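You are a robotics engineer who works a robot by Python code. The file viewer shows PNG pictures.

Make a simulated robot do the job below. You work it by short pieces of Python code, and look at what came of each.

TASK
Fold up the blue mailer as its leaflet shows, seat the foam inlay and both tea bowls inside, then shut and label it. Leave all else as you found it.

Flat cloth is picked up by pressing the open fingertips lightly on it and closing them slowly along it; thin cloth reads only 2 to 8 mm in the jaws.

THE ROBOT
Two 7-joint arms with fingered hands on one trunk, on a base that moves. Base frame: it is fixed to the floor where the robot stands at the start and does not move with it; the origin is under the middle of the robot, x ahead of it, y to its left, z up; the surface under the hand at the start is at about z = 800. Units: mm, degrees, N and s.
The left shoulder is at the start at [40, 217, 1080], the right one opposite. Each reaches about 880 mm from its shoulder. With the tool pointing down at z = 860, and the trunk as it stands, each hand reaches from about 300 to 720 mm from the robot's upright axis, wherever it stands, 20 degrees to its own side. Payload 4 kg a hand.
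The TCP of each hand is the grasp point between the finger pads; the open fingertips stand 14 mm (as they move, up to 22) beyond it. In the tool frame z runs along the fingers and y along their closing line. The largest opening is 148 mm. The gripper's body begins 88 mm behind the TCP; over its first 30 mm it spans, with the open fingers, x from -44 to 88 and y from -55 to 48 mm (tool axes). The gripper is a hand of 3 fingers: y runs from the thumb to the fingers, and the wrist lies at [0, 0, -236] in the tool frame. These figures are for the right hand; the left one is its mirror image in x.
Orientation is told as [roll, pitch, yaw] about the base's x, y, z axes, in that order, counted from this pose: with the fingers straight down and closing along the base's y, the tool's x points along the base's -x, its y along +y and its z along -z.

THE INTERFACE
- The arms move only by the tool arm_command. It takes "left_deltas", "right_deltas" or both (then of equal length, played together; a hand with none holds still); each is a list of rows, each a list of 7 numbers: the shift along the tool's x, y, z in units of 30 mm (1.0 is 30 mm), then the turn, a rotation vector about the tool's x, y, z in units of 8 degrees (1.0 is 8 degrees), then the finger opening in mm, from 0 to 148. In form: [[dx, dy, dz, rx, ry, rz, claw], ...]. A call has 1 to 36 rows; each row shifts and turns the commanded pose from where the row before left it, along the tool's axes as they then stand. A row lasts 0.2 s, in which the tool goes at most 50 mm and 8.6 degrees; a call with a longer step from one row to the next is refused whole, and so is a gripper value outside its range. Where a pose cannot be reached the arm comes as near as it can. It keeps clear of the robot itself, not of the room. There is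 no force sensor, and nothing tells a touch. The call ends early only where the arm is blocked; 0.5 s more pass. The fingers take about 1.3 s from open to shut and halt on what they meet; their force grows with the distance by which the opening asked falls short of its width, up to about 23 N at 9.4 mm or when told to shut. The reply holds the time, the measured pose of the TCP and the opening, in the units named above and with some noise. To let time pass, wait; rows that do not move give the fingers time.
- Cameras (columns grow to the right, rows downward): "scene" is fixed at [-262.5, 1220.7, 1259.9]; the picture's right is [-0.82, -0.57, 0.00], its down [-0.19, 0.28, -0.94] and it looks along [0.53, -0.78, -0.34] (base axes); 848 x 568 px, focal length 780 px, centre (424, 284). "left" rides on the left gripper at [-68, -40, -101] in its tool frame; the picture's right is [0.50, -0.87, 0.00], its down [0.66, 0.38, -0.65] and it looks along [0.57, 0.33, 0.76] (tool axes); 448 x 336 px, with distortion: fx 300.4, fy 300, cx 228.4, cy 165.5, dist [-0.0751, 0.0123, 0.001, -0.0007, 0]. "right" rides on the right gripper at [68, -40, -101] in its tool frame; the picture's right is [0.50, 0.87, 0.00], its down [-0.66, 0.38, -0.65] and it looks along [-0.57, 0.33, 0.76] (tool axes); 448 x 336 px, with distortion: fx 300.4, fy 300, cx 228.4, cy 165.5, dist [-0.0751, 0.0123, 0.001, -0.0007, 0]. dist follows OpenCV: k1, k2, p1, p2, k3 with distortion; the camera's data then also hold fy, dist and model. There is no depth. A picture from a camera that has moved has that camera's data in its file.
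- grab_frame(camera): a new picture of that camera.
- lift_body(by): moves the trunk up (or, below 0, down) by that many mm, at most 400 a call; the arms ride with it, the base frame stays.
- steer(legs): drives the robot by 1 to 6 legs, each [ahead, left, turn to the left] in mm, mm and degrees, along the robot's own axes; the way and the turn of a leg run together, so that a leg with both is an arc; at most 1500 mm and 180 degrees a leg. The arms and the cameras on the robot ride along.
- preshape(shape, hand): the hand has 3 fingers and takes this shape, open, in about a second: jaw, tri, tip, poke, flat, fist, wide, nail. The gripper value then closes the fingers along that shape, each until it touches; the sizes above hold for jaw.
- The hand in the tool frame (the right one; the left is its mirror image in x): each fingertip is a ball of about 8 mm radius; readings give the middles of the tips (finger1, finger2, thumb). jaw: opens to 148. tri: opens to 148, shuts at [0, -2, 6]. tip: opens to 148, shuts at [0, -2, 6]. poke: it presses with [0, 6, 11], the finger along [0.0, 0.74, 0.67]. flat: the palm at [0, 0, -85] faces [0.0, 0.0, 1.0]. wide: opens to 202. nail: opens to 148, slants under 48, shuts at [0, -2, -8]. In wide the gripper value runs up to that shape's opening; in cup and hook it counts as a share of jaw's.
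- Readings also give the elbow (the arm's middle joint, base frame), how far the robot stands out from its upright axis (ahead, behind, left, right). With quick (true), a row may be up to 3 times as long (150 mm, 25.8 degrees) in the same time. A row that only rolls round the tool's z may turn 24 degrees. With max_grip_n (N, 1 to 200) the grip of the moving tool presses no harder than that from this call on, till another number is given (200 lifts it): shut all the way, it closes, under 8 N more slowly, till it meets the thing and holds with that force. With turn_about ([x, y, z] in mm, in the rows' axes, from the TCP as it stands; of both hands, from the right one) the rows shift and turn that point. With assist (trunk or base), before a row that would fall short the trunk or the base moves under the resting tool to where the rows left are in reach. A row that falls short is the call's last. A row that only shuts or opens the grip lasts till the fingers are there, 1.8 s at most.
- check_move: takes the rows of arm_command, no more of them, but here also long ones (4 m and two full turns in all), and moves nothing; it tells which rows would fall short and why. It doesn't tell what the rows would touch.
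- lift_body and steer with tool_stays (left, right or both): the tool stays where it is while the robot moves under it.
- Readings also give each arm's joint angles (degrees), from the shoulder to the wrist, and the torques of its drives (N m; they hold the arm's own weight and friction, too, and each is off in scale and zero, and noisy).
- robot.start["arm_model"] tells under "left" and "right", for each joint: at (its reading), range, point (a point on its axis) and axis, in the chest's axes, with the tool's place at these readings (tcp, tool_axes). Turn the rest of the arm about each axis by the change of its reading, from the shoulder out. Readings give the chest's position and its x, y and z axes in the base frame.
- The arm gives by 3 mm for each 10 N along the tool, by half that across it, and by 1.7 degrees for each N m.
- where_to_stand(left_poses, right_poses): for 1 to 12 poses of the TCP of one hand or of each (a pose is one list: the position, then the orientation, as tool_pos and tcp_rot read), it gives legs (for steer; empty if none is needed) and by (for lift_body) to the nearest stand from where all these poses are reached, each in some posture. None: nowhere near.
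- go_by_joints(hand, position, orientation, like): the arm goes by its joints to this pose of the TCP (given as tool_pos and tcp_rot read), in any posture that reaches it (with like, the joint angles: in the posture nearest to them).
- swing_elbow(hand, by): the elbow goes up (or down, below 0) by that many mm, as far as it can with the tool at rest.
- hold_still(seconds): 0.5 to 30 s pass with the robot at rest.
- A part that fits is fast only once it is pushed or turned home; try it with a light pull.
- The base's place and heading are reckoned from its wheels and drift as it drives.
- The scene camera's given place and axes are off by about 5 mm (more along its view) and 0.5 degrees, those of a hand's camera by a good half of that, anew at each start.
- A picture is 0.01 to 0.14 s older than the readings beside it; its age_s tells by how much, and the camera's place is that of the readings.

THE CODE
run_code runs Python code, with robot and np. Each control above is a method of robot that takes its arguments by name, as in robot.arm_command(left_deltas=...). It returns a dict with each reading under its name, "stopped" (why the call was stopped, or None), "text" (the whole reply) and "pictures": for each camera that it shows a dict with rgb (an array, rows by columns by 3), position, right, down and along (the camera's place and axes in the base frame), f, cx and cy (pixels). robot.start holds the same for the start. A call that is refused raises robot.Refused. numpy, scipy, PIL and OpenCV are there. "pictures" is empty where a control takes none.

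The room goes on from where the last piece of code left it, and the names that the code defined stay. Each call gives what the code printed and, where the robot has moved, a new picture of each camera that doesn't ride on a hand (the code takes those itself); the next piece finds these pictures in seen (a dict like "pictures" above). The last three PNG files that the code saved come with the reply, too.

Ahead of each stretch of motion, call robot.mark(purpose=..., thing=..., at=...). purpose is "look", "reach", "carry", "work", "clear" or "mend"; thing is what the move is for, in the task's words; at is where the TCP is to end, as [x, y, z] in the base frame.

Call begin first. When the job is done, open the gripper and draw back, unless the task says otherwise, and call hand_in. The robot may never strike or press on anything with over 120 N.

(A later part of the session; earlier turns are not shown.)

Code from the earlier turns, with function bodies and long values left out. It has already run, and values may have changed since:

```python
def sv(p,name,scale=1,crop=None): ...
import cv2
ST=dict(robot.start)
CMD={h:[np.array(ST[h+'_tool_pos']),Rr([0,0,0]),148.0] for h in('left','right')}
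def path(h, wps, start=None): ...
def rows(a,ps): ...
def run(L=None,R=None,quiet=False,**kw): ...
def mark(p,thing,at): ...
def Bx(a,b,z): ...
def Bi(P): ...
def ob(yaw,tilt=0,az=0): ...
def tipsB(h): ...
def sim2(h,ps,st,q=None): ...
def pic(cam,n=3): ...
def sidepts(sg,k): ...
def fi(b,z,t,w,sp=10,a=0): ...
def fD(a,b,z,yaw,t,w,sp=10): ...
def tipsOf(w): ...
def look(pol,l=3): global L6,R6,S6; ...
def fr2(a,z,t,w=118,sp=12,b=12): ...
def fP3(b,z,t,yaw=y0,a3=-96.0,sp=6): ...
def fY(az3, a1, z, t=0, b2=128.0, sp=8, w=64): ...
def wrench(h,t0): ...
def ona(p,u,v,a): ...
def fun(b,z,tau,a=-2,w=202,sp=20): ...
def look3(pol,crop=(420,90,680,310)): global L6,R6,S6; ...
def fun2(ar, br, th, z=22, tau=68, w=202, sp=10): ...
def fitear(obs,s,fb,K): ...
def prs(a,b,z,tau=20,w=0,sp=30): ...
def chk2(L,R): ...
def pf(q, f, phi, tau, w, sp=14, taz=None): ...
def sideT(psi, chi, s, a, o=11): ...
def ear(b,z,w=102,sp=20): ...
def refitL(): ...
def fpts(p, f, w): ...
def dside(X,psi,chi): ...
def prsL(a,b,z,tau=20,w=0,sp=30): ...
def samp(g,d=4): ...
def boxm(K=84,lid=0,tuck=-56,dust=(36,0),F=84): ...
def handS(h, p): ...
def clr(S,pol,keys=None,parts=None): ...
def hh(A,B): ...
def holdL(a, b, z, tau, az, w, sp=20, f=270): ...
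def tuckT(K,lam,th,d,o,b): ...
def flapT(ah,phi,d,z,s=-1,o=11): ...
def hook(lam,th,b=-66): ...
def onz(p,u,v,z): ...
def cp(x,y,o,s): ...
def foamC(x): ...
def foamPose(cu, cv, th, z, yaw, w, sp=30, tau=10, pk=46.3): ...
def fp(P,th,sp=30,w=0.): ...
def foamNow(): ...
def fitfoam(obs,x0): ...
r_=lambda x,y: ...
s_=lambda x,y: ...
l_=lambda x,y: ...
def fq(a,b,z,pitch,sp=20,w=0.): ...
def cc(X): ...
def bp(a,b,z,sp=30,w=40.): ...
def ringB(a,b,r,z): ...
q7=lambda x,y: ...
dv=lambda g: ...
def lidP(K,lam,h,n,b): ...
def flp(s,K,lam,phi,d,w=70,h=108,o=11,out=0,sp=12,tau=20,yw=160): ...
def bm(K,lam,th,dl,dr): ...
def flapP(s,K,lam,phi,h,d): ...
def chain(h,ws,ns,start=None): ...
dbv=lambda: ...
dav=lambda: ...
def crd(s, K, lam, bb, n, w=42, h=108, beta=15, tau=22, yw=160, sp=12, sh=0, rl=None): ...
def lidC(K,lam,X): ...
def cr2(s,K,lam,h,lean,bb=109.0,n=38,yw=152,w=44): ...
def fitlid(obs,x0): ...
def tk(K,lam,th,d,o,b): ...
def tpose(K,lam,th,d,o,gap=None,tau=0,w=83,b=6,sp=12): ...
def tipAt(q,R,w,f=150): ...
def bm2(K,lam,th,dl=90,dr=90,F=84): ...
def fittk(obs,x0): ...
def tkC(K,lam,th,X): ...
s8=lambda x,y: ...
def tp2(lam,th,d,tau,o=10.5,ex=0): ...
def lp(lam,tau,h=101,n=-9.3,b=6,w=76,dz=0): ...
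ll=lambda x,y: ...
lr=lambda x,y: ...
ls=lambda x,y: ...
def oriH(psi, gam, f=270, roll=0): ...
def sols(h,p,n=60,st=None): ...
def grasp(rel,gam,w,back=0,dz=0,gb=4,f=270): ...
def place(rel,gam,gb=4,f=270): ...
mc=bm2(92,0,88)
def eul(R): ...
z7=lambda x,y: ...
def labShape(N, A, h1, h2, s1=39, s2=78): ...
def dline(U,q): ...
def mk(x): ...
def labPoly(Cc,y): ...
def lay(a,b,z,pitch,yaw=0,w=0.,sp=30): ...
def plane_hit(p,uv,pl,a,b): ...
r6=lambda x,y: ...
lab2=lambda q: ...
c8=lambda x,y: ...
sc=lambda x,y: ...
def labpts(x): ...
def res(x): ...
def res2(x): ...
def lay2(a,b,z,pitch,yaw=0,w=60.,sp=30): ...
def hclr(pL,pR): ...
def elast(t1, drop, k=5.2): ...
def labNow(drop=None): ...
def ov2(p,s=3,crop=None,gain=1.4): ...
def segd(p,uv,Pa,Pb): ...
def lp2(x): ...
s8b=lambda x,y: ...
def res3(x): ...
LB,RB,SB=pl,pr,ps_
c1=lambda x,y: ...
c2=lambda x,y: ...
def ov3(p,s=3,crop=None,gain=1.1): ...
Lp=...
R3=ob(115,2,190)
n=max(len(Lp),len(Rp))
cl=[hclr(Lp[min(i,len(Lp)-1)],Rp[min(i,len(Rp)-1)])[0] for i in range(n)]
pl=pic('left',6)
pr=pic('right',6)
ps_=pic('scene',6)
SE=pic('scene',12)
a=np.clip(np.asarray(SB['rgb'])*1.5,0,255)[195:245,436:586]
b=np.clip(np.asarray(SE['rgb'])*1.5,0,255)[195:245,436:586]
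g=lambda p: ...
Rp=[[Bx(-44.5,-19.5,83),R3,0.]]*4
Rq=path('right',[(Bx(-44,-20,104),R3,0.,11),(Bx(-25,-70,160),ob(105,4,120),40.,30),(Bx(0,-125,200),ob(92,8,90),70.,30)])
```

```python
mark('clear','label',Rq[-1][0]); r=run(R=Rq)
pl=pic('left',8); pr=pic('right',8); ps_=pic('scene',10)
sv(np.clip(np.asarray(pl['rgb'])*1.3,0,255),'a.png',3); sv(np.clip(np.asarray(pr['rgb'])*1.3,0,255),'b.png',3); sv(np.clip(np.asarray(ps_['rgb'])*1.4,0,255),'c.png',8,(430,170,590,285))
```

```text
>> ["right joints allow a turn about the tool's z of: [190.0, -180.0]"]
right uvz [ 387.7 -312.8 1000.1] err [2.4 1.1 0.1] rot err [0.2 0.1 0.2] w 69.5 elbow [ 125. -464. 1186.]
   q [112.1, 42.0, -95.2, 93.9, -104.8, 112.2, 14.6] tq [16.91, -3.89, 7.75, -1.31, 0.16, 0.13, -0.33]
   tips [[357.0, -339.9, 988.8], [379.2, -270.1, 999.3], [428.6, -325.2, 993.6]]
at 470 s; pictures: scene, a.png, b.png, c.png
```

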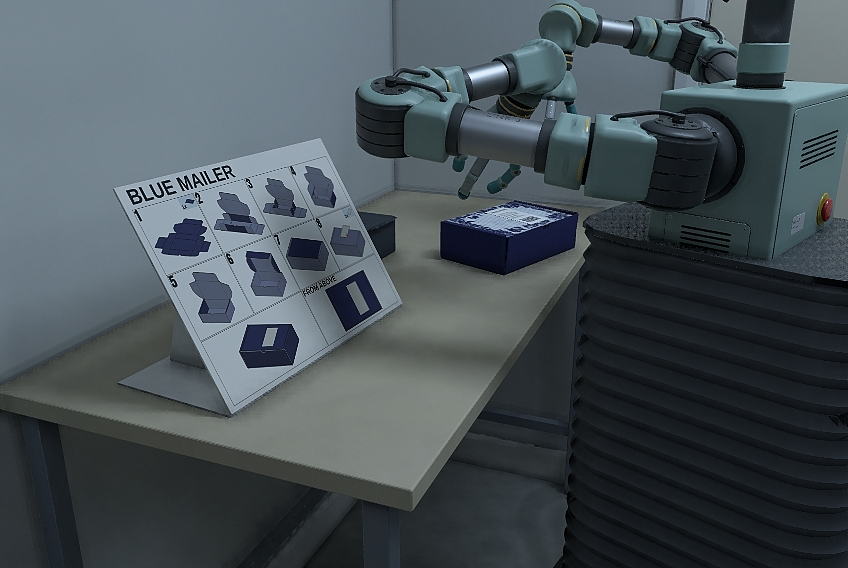

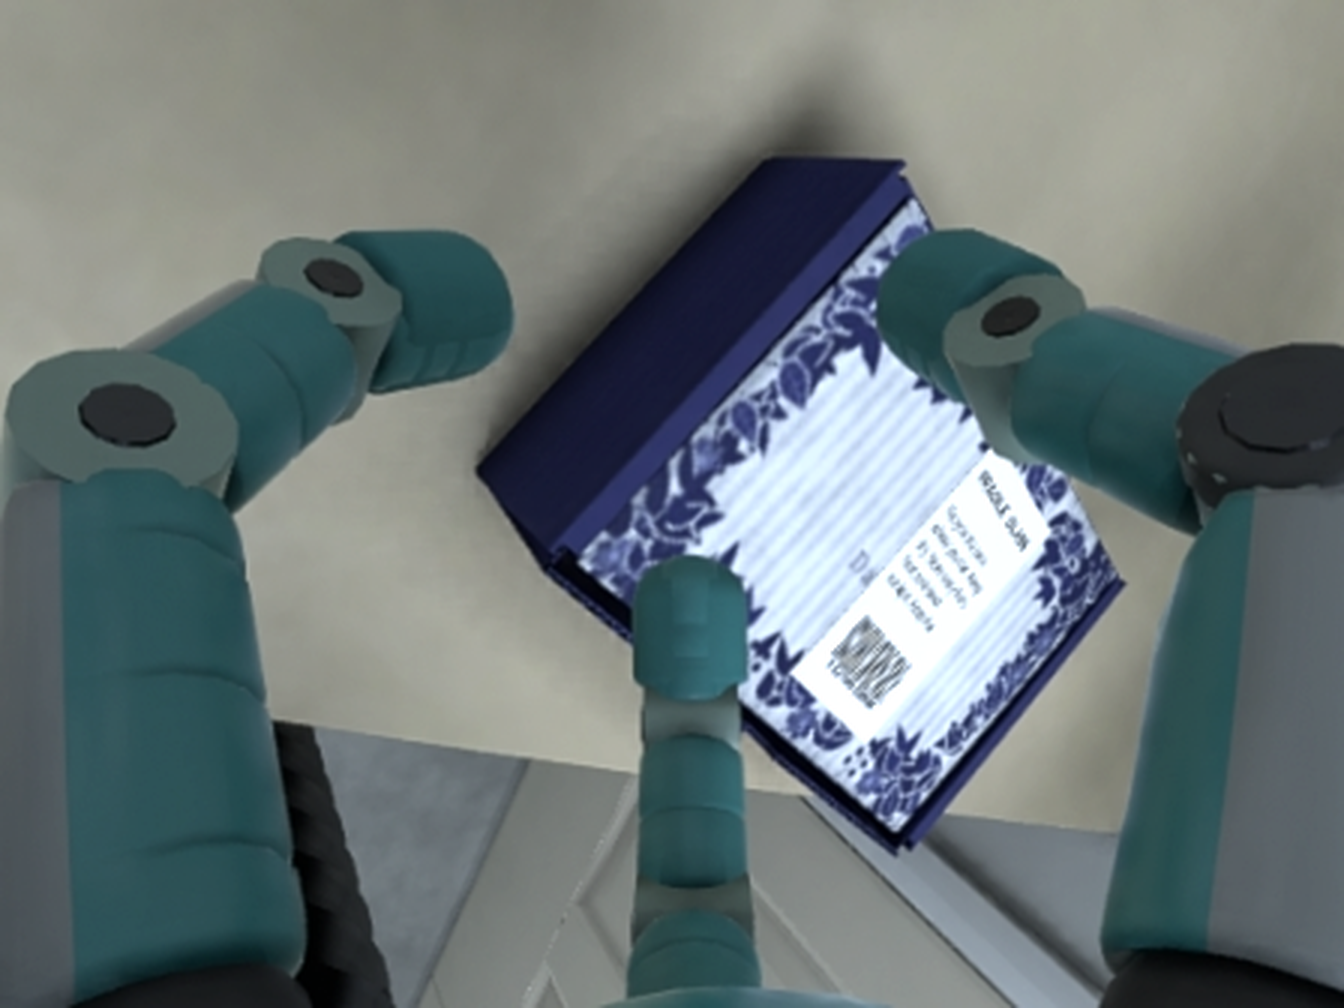

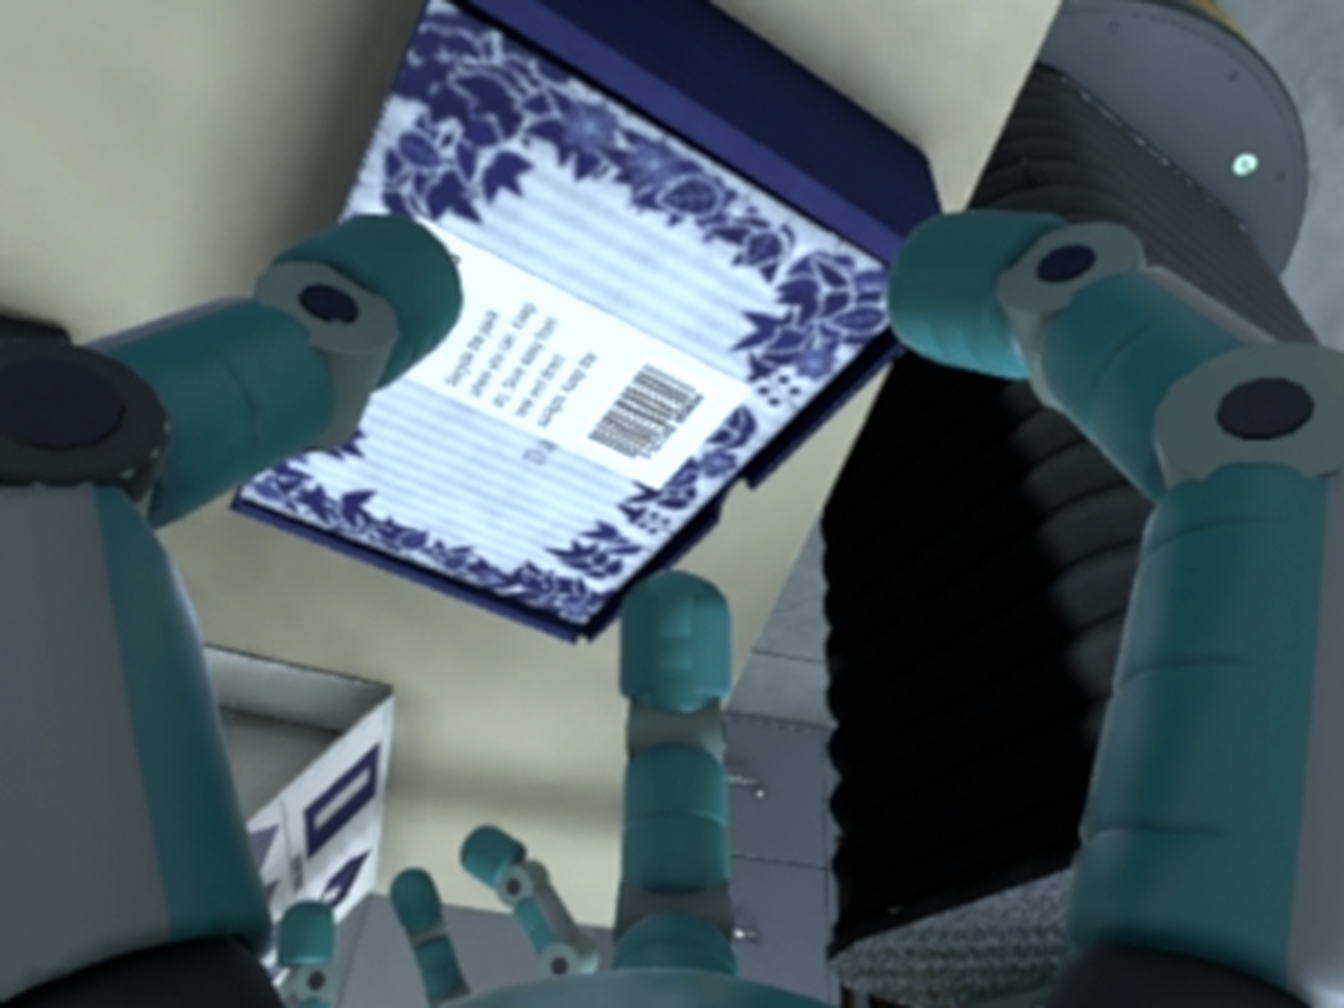

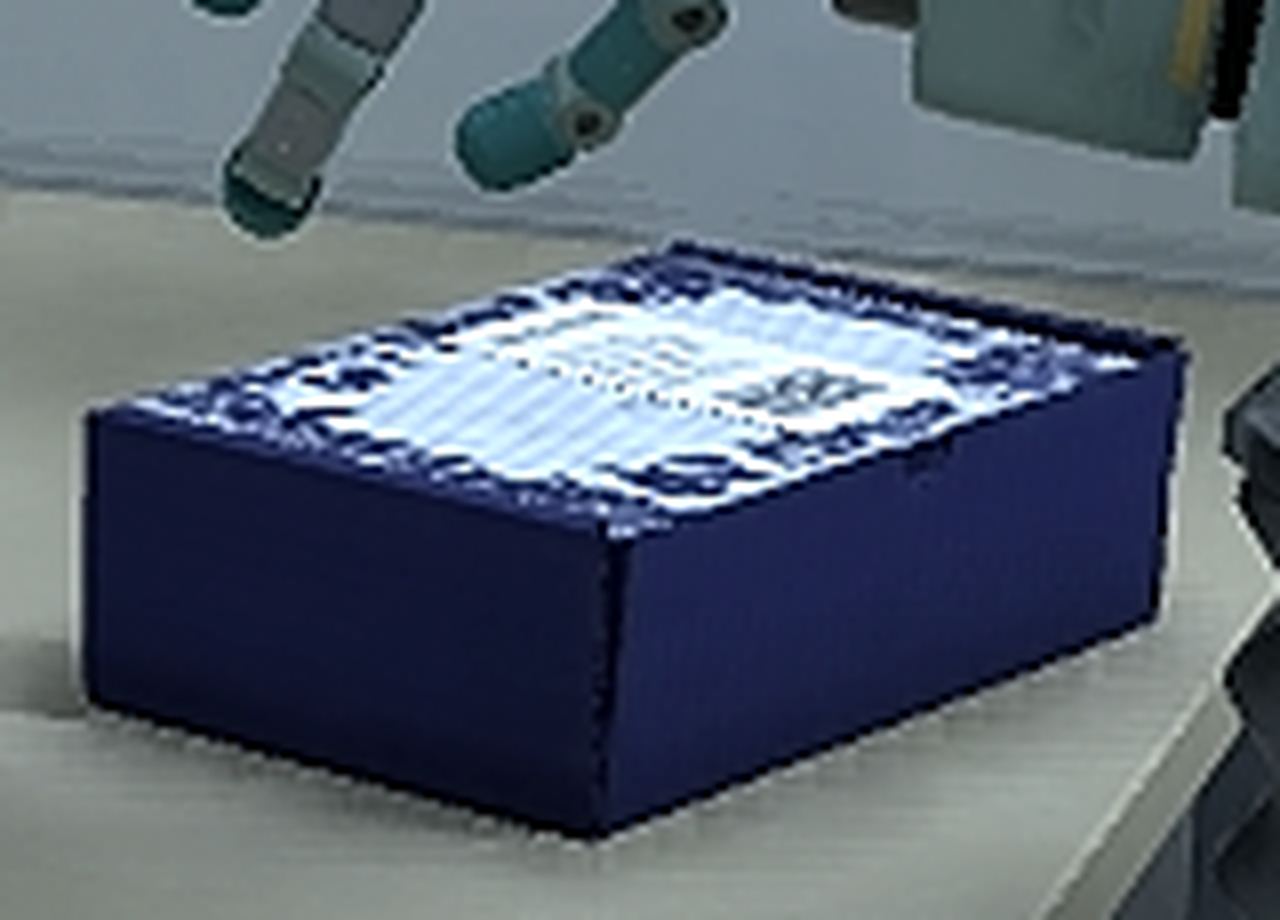

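```python
def und(p,pts): return np.array([Bi(onz(p,*r_(*u),874.0))[:2] for u in pts],np.float32)
lid=und(pl,[(915,195),(1118,578),(898,833),(578,568)]); lab=und(pl,[(1050,527),(866,745),(792,672)])
dst=np.array([[74.5,105.5],[74.5,-105.5],[-74.5,-105.5],[-74.5,105.5]],np.float32)
print(lid.round(1).tolist()); Hm=cv2.getPerspectiveTransform(lid,dst); q=cv2.perspectiveTransform(lab[None],Hm)[0]
print('label corners far-right, near-right, near-left',q.round(1).tolist(),'centre',((q[0]+q[2])/2).round(1),'yaw',np.degrees(np.arctan2(*(q[0]-q[1])[::-1])).round(1))
for ext in ((74.5,105.5),(77,114)):
    d2=np.array([[1,1],[1,-1],[-1,-1],[-1,1]],np.float32)*np.float32(ext)
    Hl=cv2.getPerspectiveTransform(np.array([(628,953),(816,851),(911,1042),(733,1159)],np.float32),d2)
    q2=cv2.perspectiveTransform(np.array([[(733,927),(778,904),(846,1050),(805,1076)]],np.float32),Hl)[0]; print('leaflet',ext,q2.round(1).tolist(),q2.mean(0).round(1))
s0=np.asarray(robot.start['pictures']['scene']['rgb']).astype(float)
sv(np.clip(np.concatenate([s0[100:520,0:620],np.asarray(ps_['rgb'])[100:520,0:620]],1)*1.3,0,255),'a.png',1.3)
```

```text
[[70.4000015258789, 110.5999984741211], [69.5, -107.5999984741211], [-80.19999694824219, -100.19999694824219], [-81.30000305175781, 110.5999984741211]]
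label corners far-right, near-right, near-left [[58.099998474121094, -45.0], [-55.70000076293945, -47.599998474121094], [-54.400001525878906, 11.300000190734863]] centre [  1.8 -16.9] yaw 1.3
leaflet (74.5, 105.5) [[56.400001525878906, 5.699999809265137], [55.20000076293945, -45.099998474121094], [-54.400001525878906, -40.400001525878906], [-54.20000076293945, 8.399999618530273]] [  0.7 -17.8]
leaflet (77, 114) [[58.29999923706055, 6.199999809265137], [57.099998474121094, -48.70000076293945], [-56.20000076293945, -43.599998474121094], [-56.099998474121094, 9.100000381469727]] [  0.8 -19.3]
at 470 s; pictures: a.png
```

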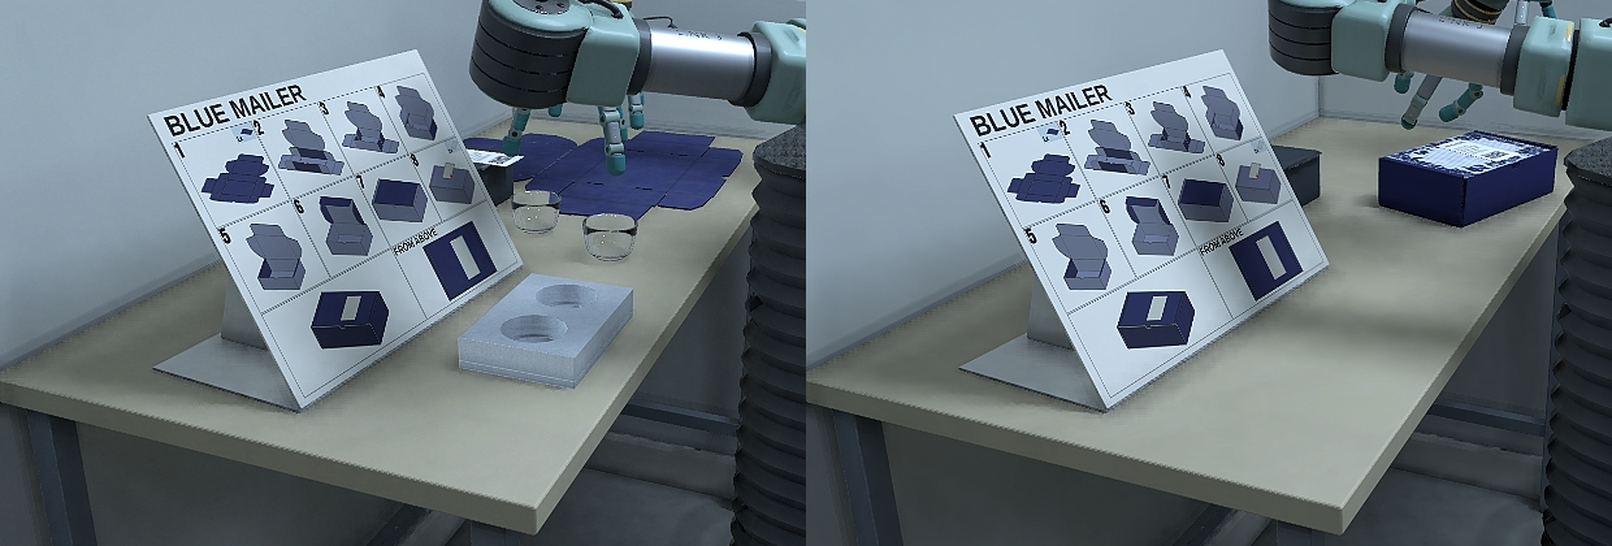

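Request:
hand_in()

```text
Handed in.
```

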